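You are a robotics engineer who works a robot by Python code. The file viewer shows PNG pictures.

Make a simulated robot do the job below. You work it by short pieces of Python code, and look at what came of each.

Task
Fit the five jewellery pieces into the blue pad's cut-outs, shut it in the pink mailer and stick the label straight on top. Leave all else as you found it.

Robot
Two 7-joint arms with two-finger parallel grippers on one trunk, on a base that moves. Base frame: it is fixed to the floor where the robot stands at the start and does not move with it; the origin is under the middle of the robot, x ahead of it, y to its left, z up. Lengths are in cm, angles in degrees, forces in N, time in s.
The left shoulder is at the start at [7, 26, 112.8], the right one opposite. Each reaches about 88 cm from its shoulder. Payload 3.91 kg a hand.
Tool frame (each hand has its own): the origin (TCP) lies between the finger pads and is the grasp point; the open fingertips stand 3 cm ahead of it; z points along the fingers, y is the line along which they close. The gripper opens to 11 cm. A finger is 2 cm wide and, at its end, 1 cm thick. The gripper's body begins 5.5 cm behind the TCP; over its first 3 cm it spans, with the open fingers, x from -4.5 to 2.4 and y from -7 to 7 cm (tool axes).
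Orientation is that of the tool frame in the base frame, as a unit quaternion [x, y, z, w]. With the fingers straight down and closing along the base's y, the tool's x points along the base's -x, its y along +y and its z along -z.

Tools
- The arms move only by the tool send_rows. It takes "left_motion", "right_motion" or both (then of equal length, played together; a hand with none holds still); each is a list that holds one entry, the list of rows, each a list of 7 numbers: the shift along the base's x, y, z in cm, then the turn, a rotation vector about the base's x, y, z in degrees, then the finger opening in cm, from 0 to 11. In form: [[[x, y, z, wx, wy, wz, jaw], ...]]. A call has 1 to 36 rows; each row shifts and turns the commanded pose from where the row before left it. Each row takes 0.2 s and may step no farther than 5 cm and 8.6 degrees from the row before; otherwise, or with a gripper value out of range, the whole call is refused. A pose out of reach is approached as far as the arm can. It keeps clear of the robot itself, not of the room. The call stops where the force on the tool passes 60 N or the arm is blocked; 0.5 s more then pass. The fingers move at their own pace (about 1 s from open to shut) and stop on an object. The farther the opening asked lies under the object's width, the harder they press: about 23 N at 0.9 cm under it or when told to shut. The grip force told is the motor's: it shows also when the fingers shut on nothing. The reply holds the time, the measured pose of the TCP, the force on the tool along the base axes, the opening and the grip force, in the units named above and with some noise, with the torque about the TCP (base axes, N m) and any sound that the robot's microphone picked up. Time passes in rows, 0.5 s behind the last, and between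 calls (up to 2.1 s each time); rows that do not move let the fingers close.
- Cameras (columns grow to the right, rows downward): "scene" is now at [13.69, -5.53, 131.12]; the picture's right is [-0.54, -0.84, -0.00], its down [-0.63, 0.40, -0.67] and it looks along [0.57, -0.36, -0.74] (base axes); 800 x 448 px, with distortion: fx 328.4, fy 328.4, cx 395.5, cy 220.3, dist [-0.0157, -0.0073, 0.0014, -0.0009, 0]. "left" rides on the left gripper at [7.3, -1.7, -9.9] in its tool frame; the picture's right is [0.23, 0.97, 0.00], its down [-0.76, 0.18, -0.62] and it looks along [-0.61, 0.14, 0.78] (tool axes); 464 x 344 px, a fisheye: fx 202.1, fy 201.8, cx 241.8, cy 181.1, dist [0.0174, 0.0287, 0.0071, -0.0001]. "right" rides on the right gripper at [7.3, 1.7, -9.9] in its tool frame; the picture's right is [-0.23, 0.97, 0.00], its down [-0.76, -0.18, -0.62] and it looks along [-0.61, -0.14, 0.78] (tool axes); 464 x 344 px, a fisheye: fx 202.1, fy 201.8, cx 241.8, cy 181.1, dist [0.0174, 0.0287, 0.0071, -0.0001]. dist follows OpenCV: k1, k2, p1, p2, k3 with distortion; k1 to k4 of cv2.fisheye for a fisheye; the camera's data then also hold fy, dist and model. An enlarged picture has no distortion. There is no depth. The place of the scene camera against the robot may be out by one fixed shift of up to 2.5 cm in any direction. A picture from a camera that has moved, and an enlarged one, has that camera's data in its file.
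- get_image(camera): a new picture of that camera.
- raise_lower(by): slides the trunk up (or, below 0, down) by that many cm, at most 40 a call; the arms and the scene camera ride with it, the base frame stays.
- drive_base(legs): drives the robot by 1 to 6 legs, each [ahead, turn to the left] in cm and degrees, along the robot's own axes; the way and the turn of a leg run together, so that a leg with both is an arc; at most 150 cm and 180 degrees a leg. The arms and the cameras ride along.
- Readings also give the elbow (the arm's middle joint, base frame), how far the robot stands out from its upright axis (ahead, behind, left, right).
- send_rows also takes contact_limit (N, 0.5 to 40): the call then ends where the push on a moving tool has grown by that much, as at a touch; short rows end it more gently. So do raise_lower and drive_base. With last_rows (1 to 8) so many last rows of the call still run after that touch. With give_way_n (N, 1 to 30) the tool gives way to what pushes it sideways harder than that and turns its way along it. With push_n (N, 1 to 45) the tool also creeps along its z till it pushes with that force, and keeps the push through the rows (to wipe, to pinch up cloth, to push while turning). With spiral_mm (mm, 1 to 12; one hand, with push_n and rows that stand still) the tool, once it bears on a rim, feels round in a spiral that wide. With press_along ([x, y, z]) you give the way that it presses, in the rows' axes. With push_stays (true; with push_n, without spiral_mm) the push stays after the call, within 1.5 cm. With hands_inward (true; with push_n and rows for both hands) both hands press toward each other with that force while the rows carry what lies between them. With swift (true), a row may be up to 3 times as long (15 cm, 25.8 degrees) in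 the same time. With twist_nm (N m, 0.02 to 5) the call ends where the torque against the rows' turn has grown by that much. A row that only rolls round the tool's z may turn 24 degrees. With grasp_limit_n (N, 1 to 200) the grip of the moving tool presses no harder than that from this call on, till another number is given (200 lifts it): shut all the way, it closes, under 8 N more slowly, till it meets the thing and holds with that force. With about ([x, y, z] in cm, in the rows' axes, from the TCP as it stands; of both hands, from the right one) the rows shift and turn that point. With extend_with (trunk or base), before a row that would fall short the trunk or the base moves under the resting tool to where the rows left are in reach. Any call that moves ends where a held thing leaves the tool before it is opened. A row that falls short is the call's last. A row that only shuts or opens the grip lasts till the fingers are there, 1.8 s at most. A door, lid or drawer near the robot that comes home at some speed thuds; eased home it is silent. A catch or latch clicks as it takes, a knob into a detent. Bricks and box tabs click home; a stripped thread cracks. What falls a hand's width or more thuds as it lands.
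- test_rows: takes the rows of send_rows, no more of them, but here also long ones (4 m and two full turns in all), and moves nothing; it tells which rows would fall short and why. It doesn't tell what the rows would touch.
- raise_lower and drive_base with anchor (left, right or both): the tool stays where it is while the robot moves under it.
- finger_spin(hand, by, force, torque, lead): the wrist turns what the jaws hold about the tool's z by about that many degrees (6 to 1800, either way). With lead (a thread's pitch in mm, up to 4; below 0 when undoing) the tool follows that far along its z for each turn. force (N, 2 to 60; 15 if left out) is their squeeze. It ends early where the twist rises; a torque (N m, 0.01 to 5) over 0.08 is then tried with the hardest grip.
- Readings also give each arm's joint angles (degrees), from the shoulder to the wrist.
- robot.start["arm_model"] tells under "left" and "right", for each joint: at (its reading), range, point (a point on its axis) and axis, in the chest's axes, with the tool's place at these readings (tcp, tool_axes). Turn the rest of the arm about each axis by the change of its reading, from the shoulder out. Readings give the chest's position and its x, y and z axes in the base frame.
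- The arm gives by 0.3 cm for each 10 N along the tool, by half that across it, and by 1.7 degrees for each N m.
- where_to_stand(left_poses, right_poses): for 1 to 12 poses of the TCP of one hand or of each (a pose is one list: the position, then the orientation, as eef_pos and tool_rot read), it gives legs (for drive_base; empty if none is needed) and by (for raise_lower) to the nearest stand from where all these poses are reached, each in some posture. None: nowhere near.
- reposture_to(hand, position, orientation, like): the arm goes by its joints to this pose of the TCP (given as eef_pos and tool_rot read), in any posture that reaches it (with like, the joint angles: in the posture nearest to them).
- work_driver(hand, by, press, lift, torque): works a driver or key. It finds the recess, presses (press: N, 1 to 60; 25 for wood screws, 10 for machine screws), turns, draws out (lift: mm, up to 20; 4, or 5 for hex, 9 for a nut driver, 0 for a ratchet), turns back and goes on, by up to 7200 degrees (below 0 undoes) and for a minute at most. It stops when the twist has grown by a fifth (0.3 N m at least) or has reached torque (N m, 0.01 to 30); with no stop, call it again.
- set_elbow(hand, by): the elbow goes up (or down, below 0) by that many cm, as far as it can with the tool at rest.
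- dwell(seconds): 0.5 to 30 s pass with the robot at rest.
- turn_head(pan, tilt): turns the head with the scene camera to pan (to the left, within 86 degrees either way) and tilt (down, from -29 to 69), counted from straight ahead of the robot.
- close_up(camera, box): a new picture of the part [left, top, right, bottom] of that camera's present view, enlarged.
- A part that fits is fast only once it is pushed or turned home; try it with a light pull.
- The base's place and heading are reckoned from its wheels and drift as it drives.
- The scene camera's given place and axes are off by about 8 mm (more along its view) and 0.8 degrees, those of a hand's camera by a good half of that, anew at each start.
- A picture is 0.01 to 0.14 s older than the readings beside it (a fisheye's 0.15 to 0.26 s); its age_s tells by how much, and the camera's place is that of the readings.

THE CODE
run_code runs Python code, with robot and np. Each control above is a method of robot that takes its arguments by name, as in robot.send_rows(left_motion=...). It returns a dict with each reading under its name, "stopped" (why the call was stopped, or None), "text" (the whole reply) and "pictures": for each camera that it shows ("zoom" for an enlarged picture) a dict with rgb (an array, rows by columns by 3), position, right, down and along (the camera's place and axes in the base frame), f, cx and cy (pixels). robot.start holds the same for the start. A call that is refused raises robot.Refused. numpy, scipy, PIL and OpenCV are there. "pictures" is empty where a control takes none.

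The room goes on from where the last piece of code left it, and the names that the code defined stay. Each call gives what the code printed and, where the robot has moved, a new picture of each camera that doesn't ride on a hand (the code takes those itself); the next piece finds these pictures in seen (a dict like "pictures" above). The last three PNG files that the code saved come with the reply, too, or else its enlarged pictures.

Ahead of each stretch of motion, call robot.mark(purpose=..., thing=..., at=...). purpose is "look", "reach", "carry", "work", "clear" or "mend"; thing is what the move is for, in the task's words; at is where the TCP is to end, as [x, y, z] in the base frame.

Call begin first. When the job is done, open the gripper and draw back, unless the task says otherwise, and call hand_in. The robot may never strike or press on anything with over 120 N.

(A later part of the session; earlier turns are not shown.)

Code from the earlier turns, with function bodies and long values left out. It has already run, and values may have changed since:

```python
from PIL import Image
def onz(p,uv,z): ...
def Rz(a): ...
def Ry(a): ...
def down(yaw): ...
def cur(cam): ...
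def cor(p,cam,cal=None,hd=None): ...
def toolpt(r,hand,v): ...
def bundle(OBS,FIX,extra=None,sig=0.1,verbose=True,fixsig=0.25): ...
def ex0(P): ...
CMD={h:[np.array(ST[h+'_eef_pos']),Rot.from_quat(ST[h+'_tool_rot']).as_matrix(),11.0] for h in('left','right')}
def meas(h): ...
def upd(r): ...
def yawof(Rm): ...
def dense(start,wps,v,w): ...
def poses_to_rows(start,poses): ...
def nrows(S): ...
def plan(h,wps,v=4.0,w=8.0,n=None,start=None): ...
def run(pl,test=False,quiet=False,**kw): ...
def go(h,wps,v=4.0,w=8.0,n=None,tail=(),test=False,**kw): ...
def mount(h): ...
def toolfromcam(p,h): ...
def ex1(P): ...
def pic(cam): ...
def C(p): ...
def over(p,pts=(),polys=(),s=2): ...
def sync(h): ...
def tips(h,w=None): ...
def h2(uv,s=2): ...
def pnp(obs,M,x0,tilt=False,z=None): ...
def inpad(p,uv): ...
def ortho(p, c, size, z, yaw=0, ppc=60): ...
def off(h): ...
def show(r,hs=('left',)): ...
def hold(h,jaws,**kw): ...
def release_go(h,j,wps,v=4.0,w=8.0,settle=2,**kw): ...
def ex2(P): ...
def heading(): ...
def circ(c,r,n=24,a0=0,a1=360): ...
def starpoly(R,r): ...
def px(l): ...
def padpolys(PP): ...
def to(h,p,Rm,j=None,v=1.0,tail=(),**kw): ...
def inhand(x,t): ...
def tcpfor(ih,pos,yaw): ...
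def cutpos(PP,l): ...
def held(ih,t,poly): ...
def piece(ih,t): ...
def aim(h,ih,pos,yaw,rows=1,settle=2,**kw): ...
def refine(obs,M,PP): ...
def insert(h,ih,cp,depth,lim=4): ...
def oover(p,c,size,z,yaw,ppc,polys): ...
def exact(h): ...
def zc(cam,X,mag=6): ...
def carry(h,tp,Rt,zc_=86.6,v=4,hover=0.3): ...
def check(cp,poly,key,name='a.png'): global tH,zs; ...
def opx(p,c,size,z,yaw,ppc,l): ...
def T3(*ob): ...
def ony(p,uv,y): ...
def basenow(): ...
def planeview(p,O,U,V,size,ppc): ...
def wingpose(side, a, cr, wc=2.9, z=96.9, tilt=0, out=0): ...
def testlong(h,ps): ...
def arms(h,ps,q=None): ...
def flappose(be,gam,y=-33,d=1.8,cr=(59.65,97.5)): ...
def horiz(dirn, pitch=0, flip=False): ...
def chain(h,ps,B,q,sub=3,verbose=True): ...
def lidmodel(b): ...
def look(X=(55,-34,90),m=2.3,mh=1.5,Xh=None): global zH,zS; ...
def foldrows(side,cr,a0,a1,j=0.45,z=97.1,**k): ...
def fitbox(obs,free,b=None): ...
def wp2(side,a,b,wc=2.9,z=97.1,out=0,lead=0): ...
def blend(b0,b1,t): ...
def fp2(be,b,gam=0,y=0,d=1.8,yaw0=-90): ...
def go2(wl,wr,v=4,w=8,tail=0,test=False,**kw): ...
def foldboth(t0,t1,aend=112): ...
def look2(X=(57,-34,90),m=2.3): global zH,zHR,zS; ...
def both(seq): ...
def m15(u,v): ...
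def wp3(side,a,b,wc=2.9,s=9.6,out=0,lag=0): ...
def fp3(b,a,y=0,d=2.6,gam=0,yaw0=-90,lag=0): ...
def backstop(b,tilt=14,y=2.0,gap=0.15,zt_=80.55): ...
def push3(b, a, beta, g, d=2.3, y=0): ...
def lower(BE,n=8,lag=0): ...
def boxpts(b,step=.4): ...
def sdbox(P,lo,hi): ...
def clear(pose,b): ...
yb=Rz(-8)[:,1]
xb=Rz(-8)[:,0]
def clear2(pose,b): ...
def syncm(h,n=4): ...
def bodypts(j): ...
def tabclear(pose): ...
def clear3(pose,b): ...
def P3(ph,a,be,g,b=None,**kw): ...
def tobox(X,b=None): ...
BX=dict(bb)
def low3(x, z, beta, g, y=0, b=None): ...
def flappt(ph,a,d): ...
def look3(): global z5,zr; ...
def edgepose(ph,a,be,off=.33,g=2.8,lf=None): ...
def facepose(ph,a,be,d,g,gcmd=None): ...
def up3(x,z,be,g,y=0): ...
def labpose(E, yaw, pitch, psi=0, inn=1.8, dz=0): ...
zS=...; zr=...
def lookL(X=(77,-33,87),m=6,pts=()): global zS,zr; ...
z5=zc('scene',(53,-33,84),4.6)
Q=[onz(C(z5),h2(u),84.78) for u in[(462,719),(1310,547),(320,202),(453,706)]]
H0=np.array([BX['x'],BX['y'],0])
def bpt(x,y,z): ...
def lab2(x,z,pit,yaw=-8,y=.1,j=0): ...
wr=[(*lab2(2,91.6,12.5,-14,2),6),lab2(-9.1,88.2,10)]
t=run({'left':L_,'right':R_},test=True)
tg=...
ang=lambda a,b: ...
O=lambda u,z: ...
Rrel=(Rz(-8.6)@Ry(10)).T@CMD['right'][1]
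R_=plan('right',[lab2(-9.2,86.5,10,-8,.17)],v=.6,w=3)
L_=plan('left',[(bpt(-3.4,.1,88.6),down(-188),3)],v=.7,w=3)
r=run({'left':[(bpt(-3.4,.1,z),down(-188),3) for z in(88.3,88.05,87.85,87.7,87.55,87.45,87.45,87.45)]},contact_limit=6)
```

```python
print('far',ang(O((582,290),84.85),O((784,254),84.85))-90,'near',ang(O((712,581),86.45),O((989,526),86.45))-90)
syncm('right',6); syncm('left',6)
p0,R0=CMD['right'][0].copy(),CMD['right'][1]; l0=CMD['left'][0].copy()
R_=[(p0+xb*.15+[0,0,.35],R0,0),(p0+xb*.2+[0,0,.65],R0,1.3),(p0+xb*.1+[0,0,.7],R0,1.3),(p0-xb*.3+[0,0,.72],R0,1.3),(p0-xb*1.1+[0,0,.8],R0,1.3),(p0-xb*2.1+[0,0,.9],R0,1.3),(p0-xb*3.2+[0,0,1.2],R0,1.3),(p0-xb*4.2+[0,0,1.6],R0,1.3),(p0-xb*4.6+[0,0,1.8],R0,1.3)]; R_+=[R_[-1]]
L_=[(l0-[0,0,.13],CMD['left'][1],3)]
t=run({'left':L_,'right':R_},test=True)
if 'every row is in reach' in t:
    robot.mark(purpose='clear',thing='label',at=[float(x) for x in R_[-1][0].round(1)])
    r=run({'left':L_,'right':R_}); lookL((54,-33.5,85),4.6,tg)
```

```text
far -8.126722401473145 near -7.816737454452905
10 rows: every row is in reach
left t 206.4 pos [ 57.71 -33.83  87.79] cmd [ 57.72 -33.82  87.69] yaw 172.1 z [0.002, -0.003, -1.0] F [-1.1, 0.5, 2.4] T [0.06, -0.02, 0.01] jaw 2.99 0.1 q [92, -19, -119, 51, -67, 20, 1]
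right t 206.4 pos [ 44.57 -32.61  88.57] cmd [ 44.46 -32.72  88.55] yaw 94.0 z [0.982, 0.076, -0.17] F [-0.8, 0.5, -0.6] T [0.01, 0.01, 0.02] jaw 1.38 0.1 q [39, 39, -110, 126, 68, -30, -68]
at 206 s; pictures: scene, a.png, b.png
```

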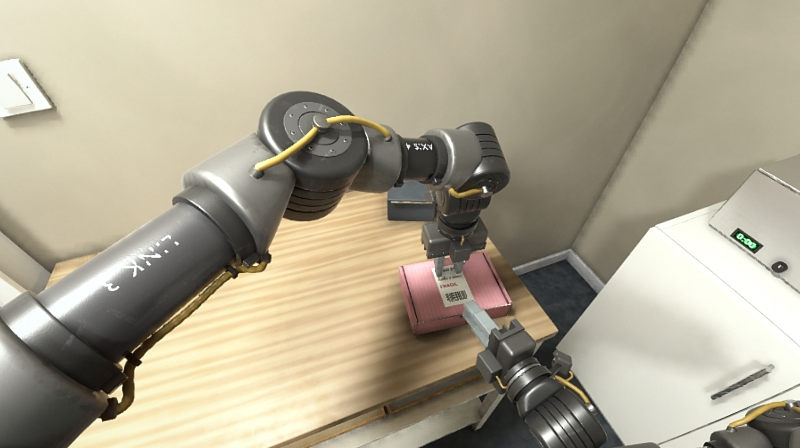

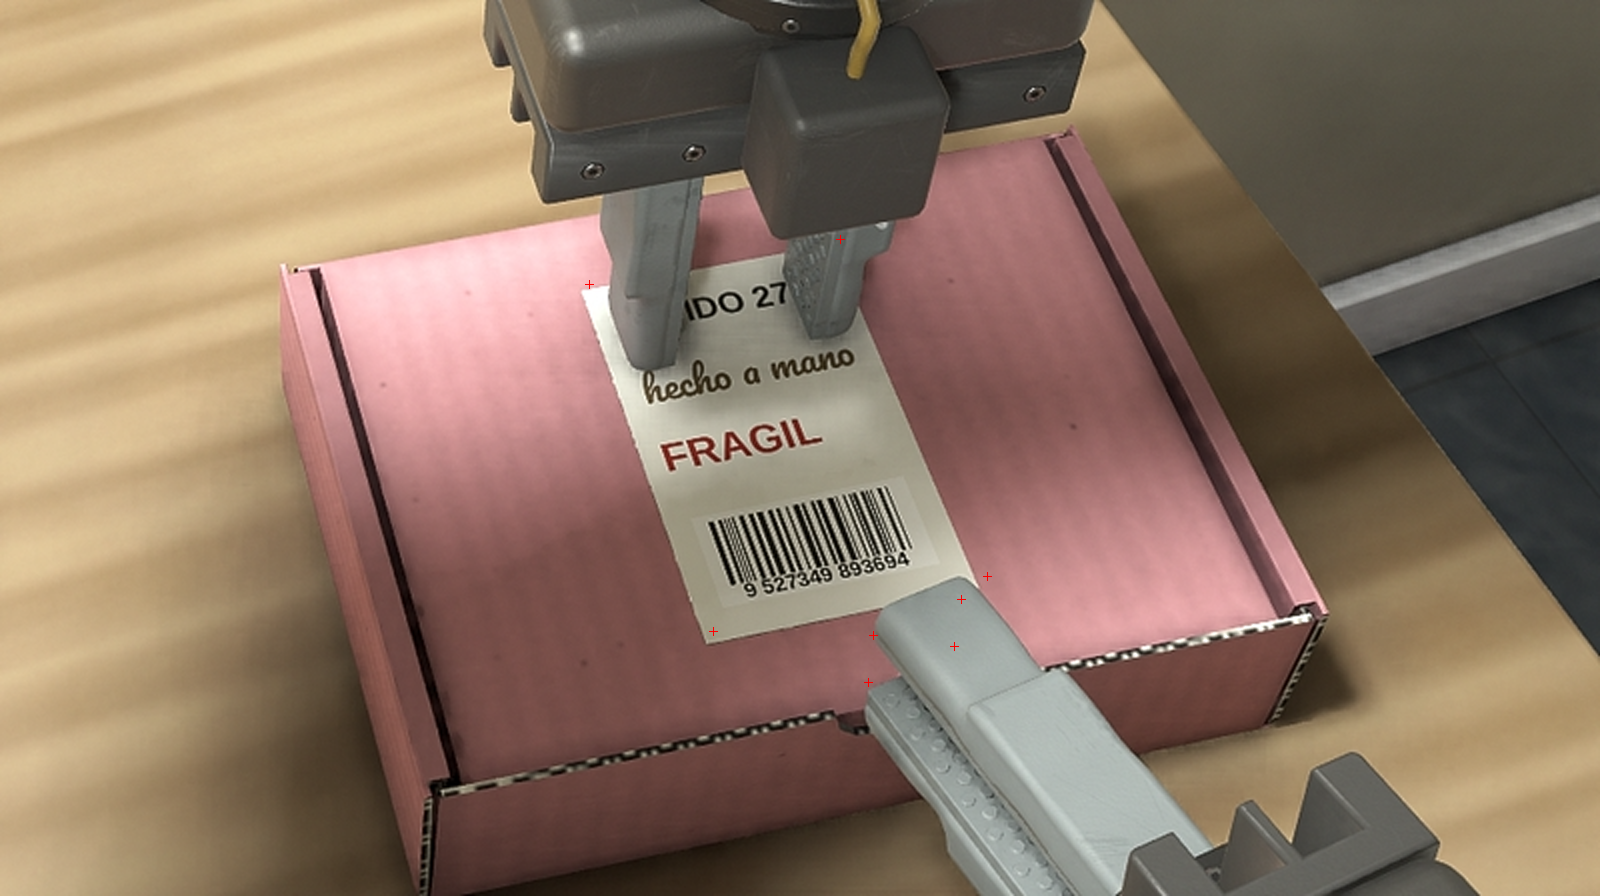

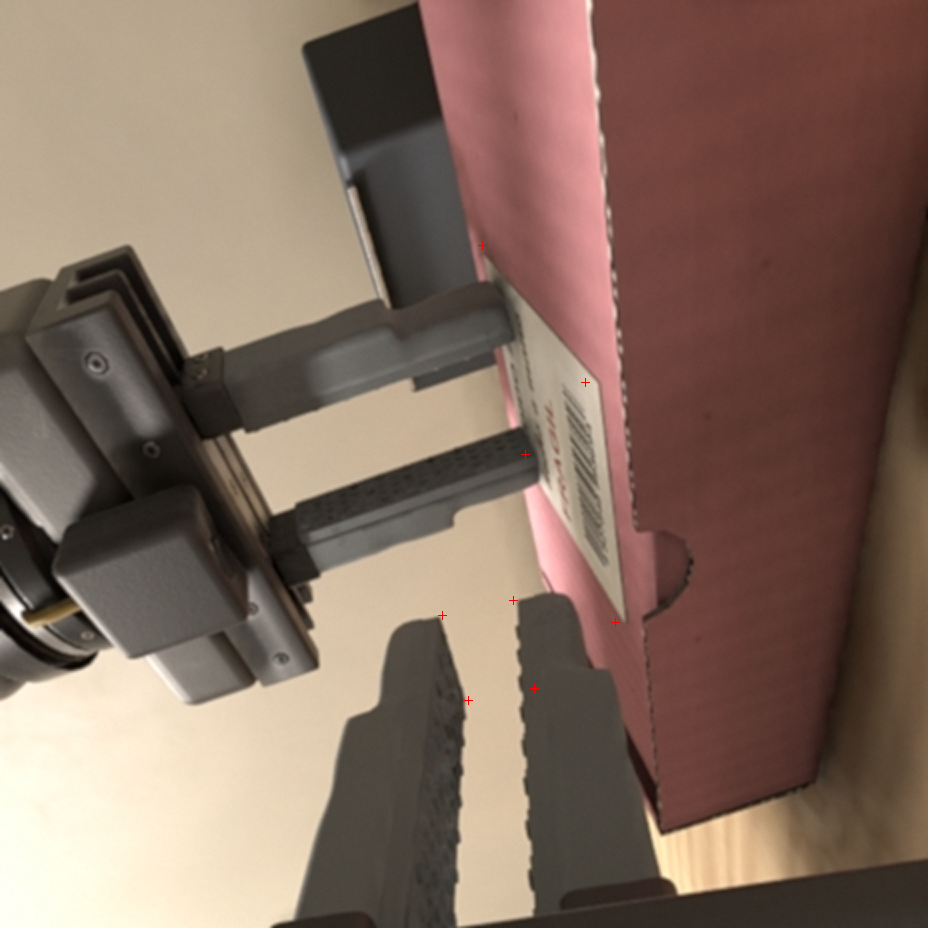

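```python
robot.mark(purpose='work',thing='label',at=[float(x) for x in bpt(-9.7,.1,87.6).round(1)])
r=hold('left',[3,3],push_n=6)
syncm('left',4); syncm('right')
L_=plan('left',[(bpt(-3.5,.1,88.7),down(-188),3,.6),(bpt(-6.55,.1,88.7),down(-188),3,.6),(bpt(-6.6,.1,87.85),down(-188),3)],v=.8,w=3)
Rr=Rz(-8)@Ry(22)@Rz(8)@CMD['right'][1]
R_=plan('right',[((45,-47,98),Rr,7)],v=3,w=6,n=len(L_))
t=run({'left':L_,'right':R_},test=True)
if 'every row is in reach' in t:
    r=run({'left':L_,'right':R_})
    r=hold('left',[3,3,3],push_n=6)
    syncm('left',4)
    r=go('left',[(bpt(-6.7,.1,88.6),down(-188),3,.6),(bpt(-9.65,.1,88.6),down(-188),3,.6),(bpt(-9.7,.1,87.75),down(-188),3)],v=1.0,w=3)
    r=hold('left',[3,3,3],push_n=6)
    zS=zc('scene',(54,-33.5,85),4.6); Image.fromarray(over(zS,tg)).save('a.png')
```

```text
left t 207.0 pos [ 57.71 -33.84  87.78] cmd [ 57.71 -33.84  87.78] yaw 172.1 z [0.003, -0.003, -1.0] F [-0.4, 0.5, 5.3] T [0.05, -0.05, -0.01] jaw 3.0 0.1 q [92, -19, -120, 51, -67, 20, 1]
8 rows: every row is in reach
left t 209.8 pos [ 54.4  -33.54  87.76] cmd [ 54.55 -33.43  87.85] yaw 172.1 z [0.002, -0.002, -1.0] F [0.3, 1.1, 3.2] T [0.09, 0.01, 0.06] jaw 3.03 0.2 q [92, -17, -116, 60, -68, 15, 7]
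right t 209.8 pos [ 45.   -47.01  97.96] cmd [ 45. -47.  98.] yaw 92.1 z [0.851, 0.092, -0.516] F [-0.4, -0.4, -0.3] T [-0.01, 0.02, -0.01] jaw 7.03 0.0 q [92, 64, -123, 133, 0, -38, 6]
left t 210.5 pos [ 54.4  -33.54  87.76] cmd [ 54.4  -33.54  87.76] yaw 172.1 z [0.003, -0.002, -1.0] F [0.6, 1.1, 6.0] T [0.07, -0.03, 0.02] jaw 3.03 0.6 q [92, -17, -116, 60, -68, 15, 7]
left t 212.1 pos [ 51.57 -32.97  87.65] cmd [ 51.48 -33.    87.75] yaw 172.1 z [-0.003, 0.002, -1.0] F [1.1, -0.4, 4.4] T [0.03, -0.09, -0.03] jaw 3.03 0.0 q [92, -16, -113, 66, -69, 11, 12]
left t 212.9 pos [ 51.57 -32.97  87.66] cmd [ 51.57 -32.97  87.66] yaw 172.1 z [-0.002, 0.002, -1.0] F [-0.2, 1.6, 7.8] T [0.06, -0.06, -0.05] jaw 3.03 0.0 q [92, -17, -113, 66, -69, 11, 12]
at 213 s; pictures: scene, a.png
```

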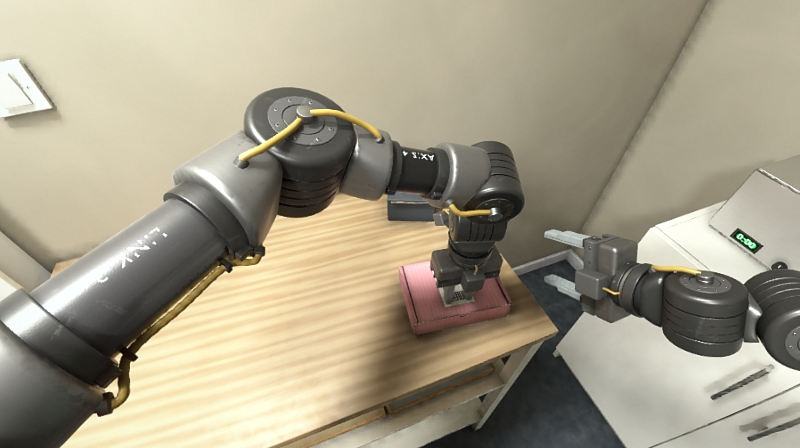

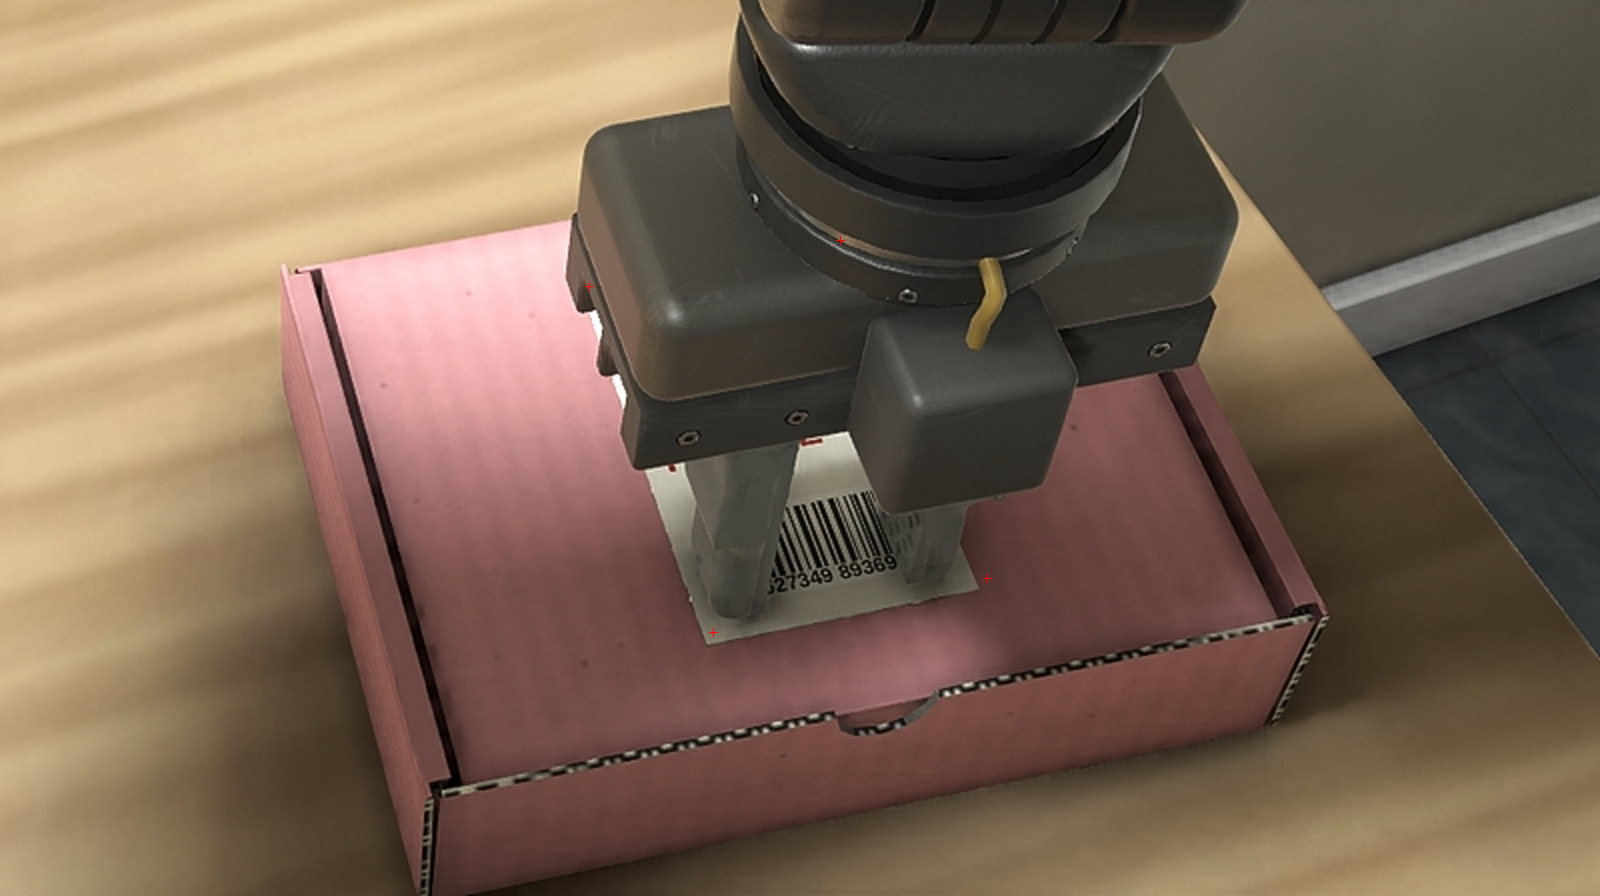

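```python
syncm('left')
robot.mark(purpose='clear',thing='label',at=[53,-8,101])
r=go('left',[(CMD['left'][0]+[0,0,6],down(-188),3.5,4),((53,-8,101),down(-188),8)],v=3.2,w=6,tail=[8])
zS=zc('scene',(54,-33.5,84),4.6); Image.fromarray(over(zS)).save('a.png')
z2=zc('scene',(66,-30,82),2); Image.fromarray(over(z2)).save('b.png')
Image.fromarray(robot.start['pictures']['scene']['rgb']).resize((1600,896)).save('c.png')
```

```text
left t 215.7 pos [ 52.95  -8.15 100.74] cmd [ 53.  -8. 101.] yaw 171.8 z [-0.001, 0.003, -1.0] F [0.1, 0.5, 0.2] T [0.0, 0.0, 0.05] jaw 7.9 0.1 q [113, 21, -110, 128, -68, 11, 32]
at 216 s; pictures: scene, a.png, b.png, c.png
```

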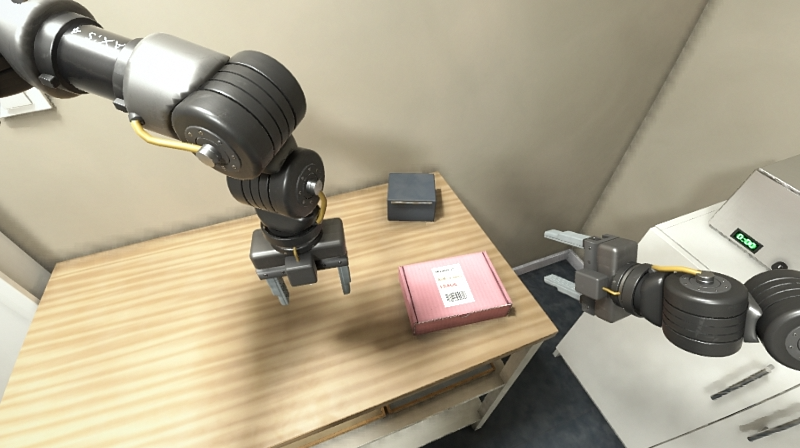

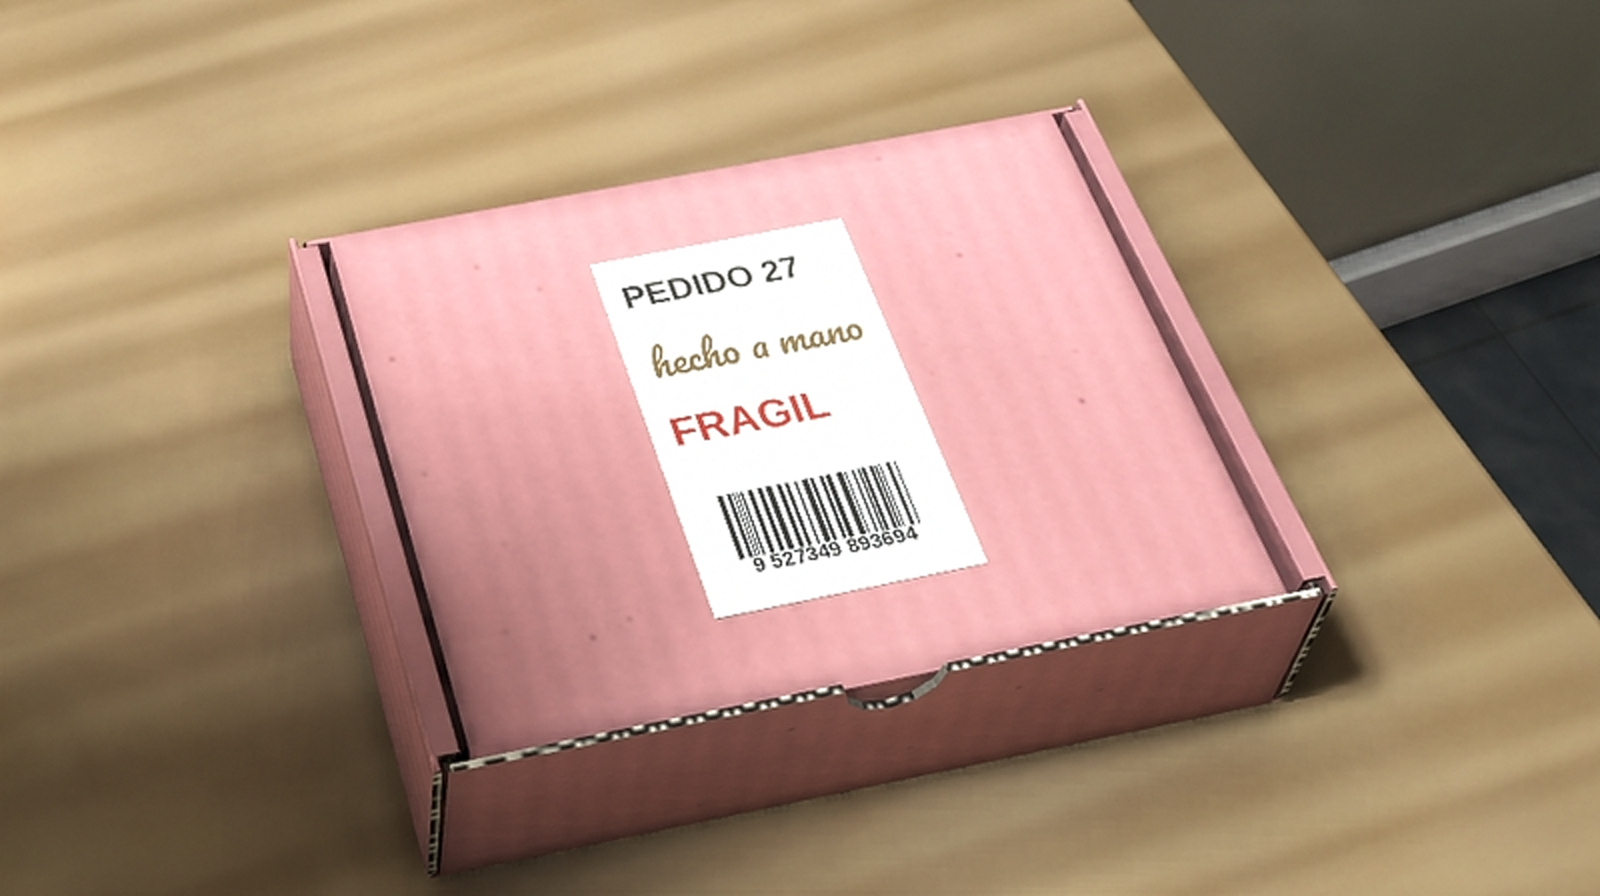

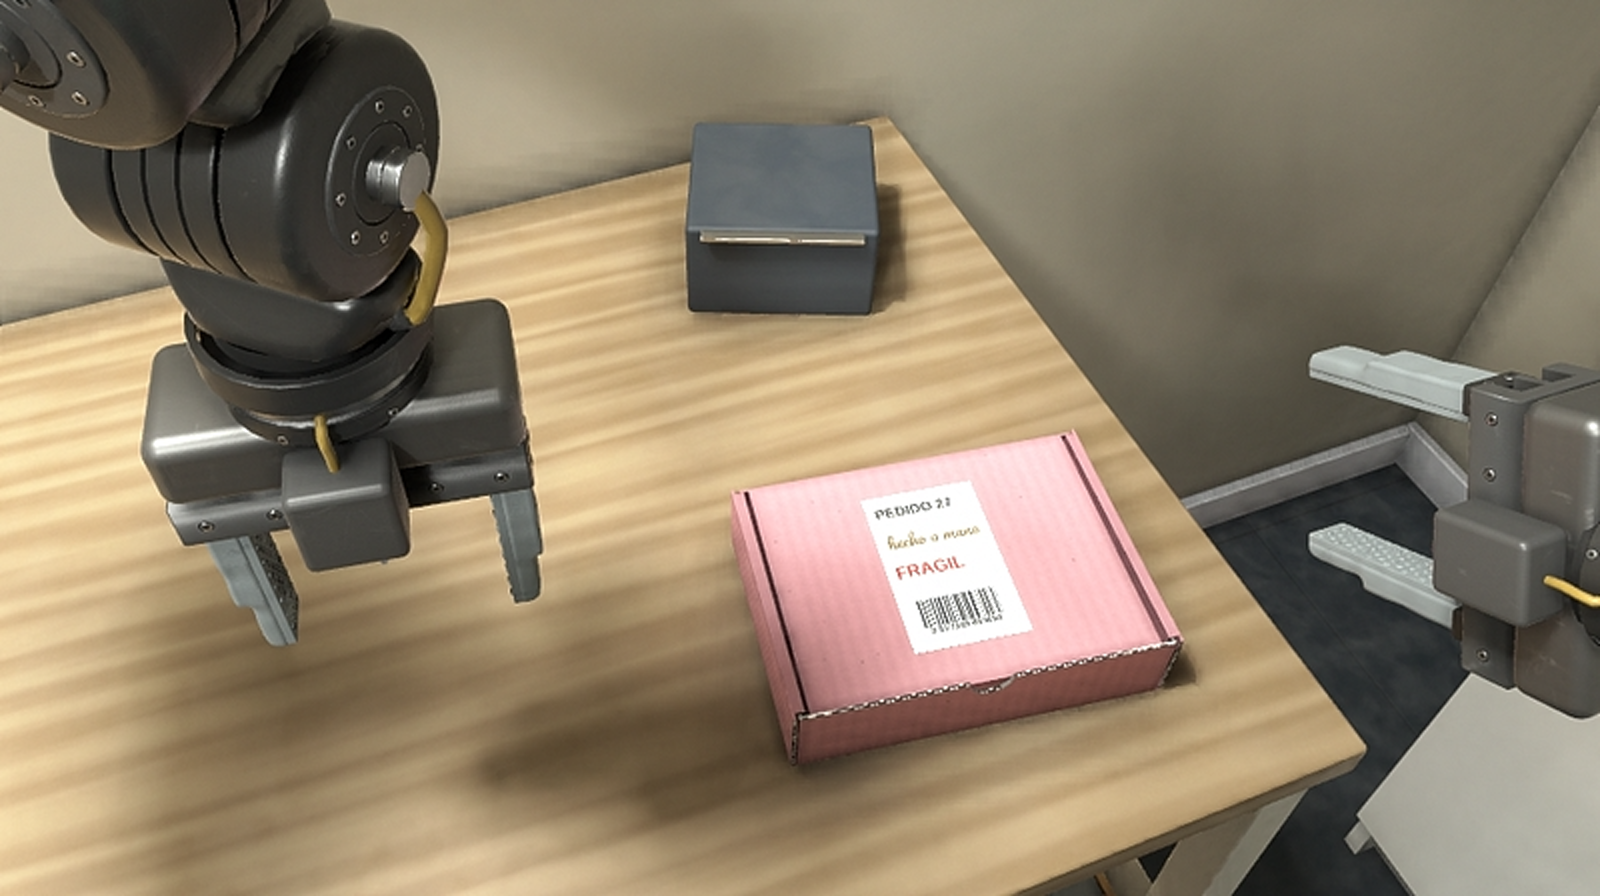

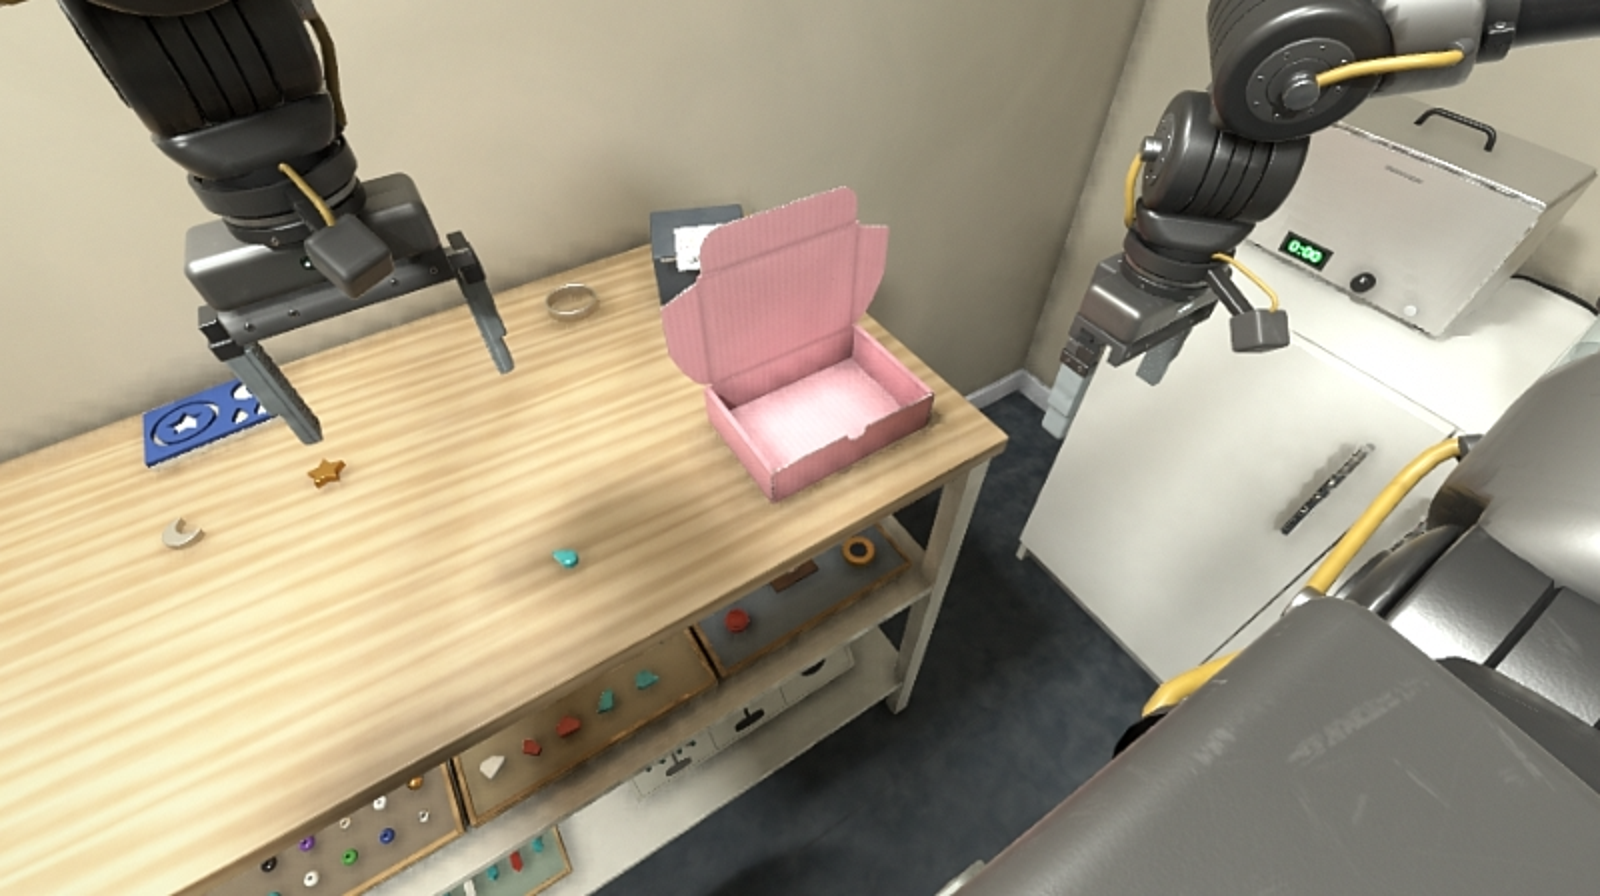

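```python
O=lambda u,z: onz(C(zS),h2(u),z)
Lc=[O((590,264),84.83),O((841,218),84.83),O((987,563),84.63),O((715,618),84.63)]
print('label',ang(Lc[0],Lc[1])-90,ang(Lc[3],Lc[2])-90,ang(Lc[0],Lc[3]),ang(Lc[1],Lc[2]),tobox(np.mean(Lc,0)).round(2))
print('lid',ang(O((330,242),84.87),O((1052,113),84.87))-90,ang(O((330,242),84.87),O((469,757),84.6)),ang(O((1052,113),84.87),O((1283,592),84.6)))
r=upd(robot.dwell(seconds=3))
z3=zc('scene',(54,-33.5,84),4.6); Image.fromarray(over(z3,Lc)).save('a.png')
```

```text
label -7.810854059942557 -7.793998944067155 -7.703460388213041 -7.907167831468068 [-6.59  0.2  -0.05]
lid -7.892345961759162 -8.309825609394943 -8.56362216511715
at 219 s; pictures: scene, a.png
```

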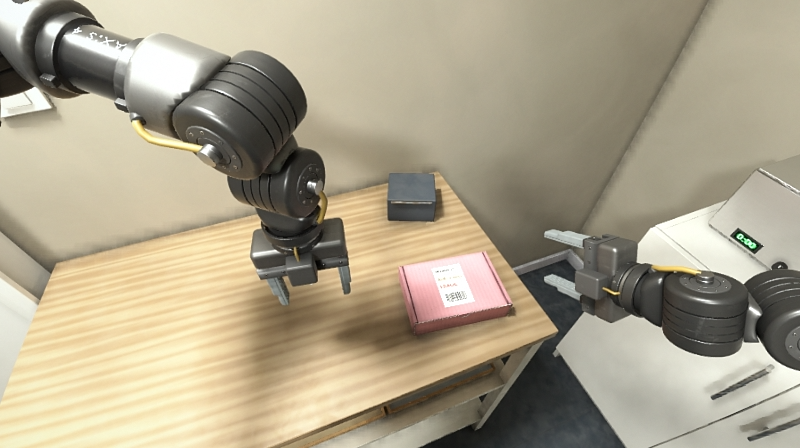

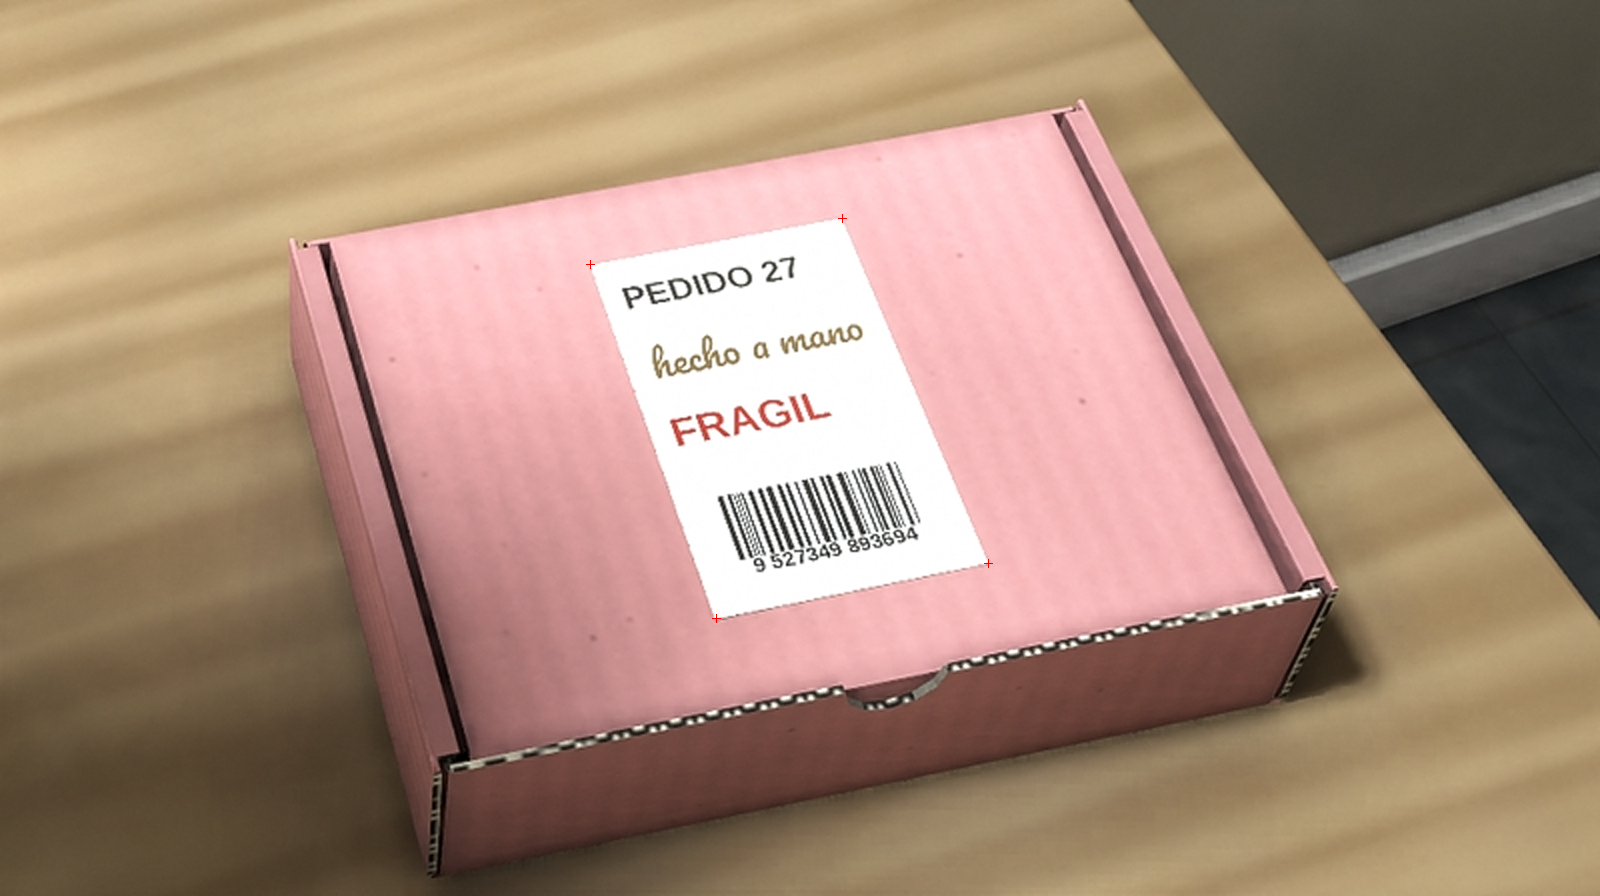

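Request:
hand_in()

```text
Handed in.
```

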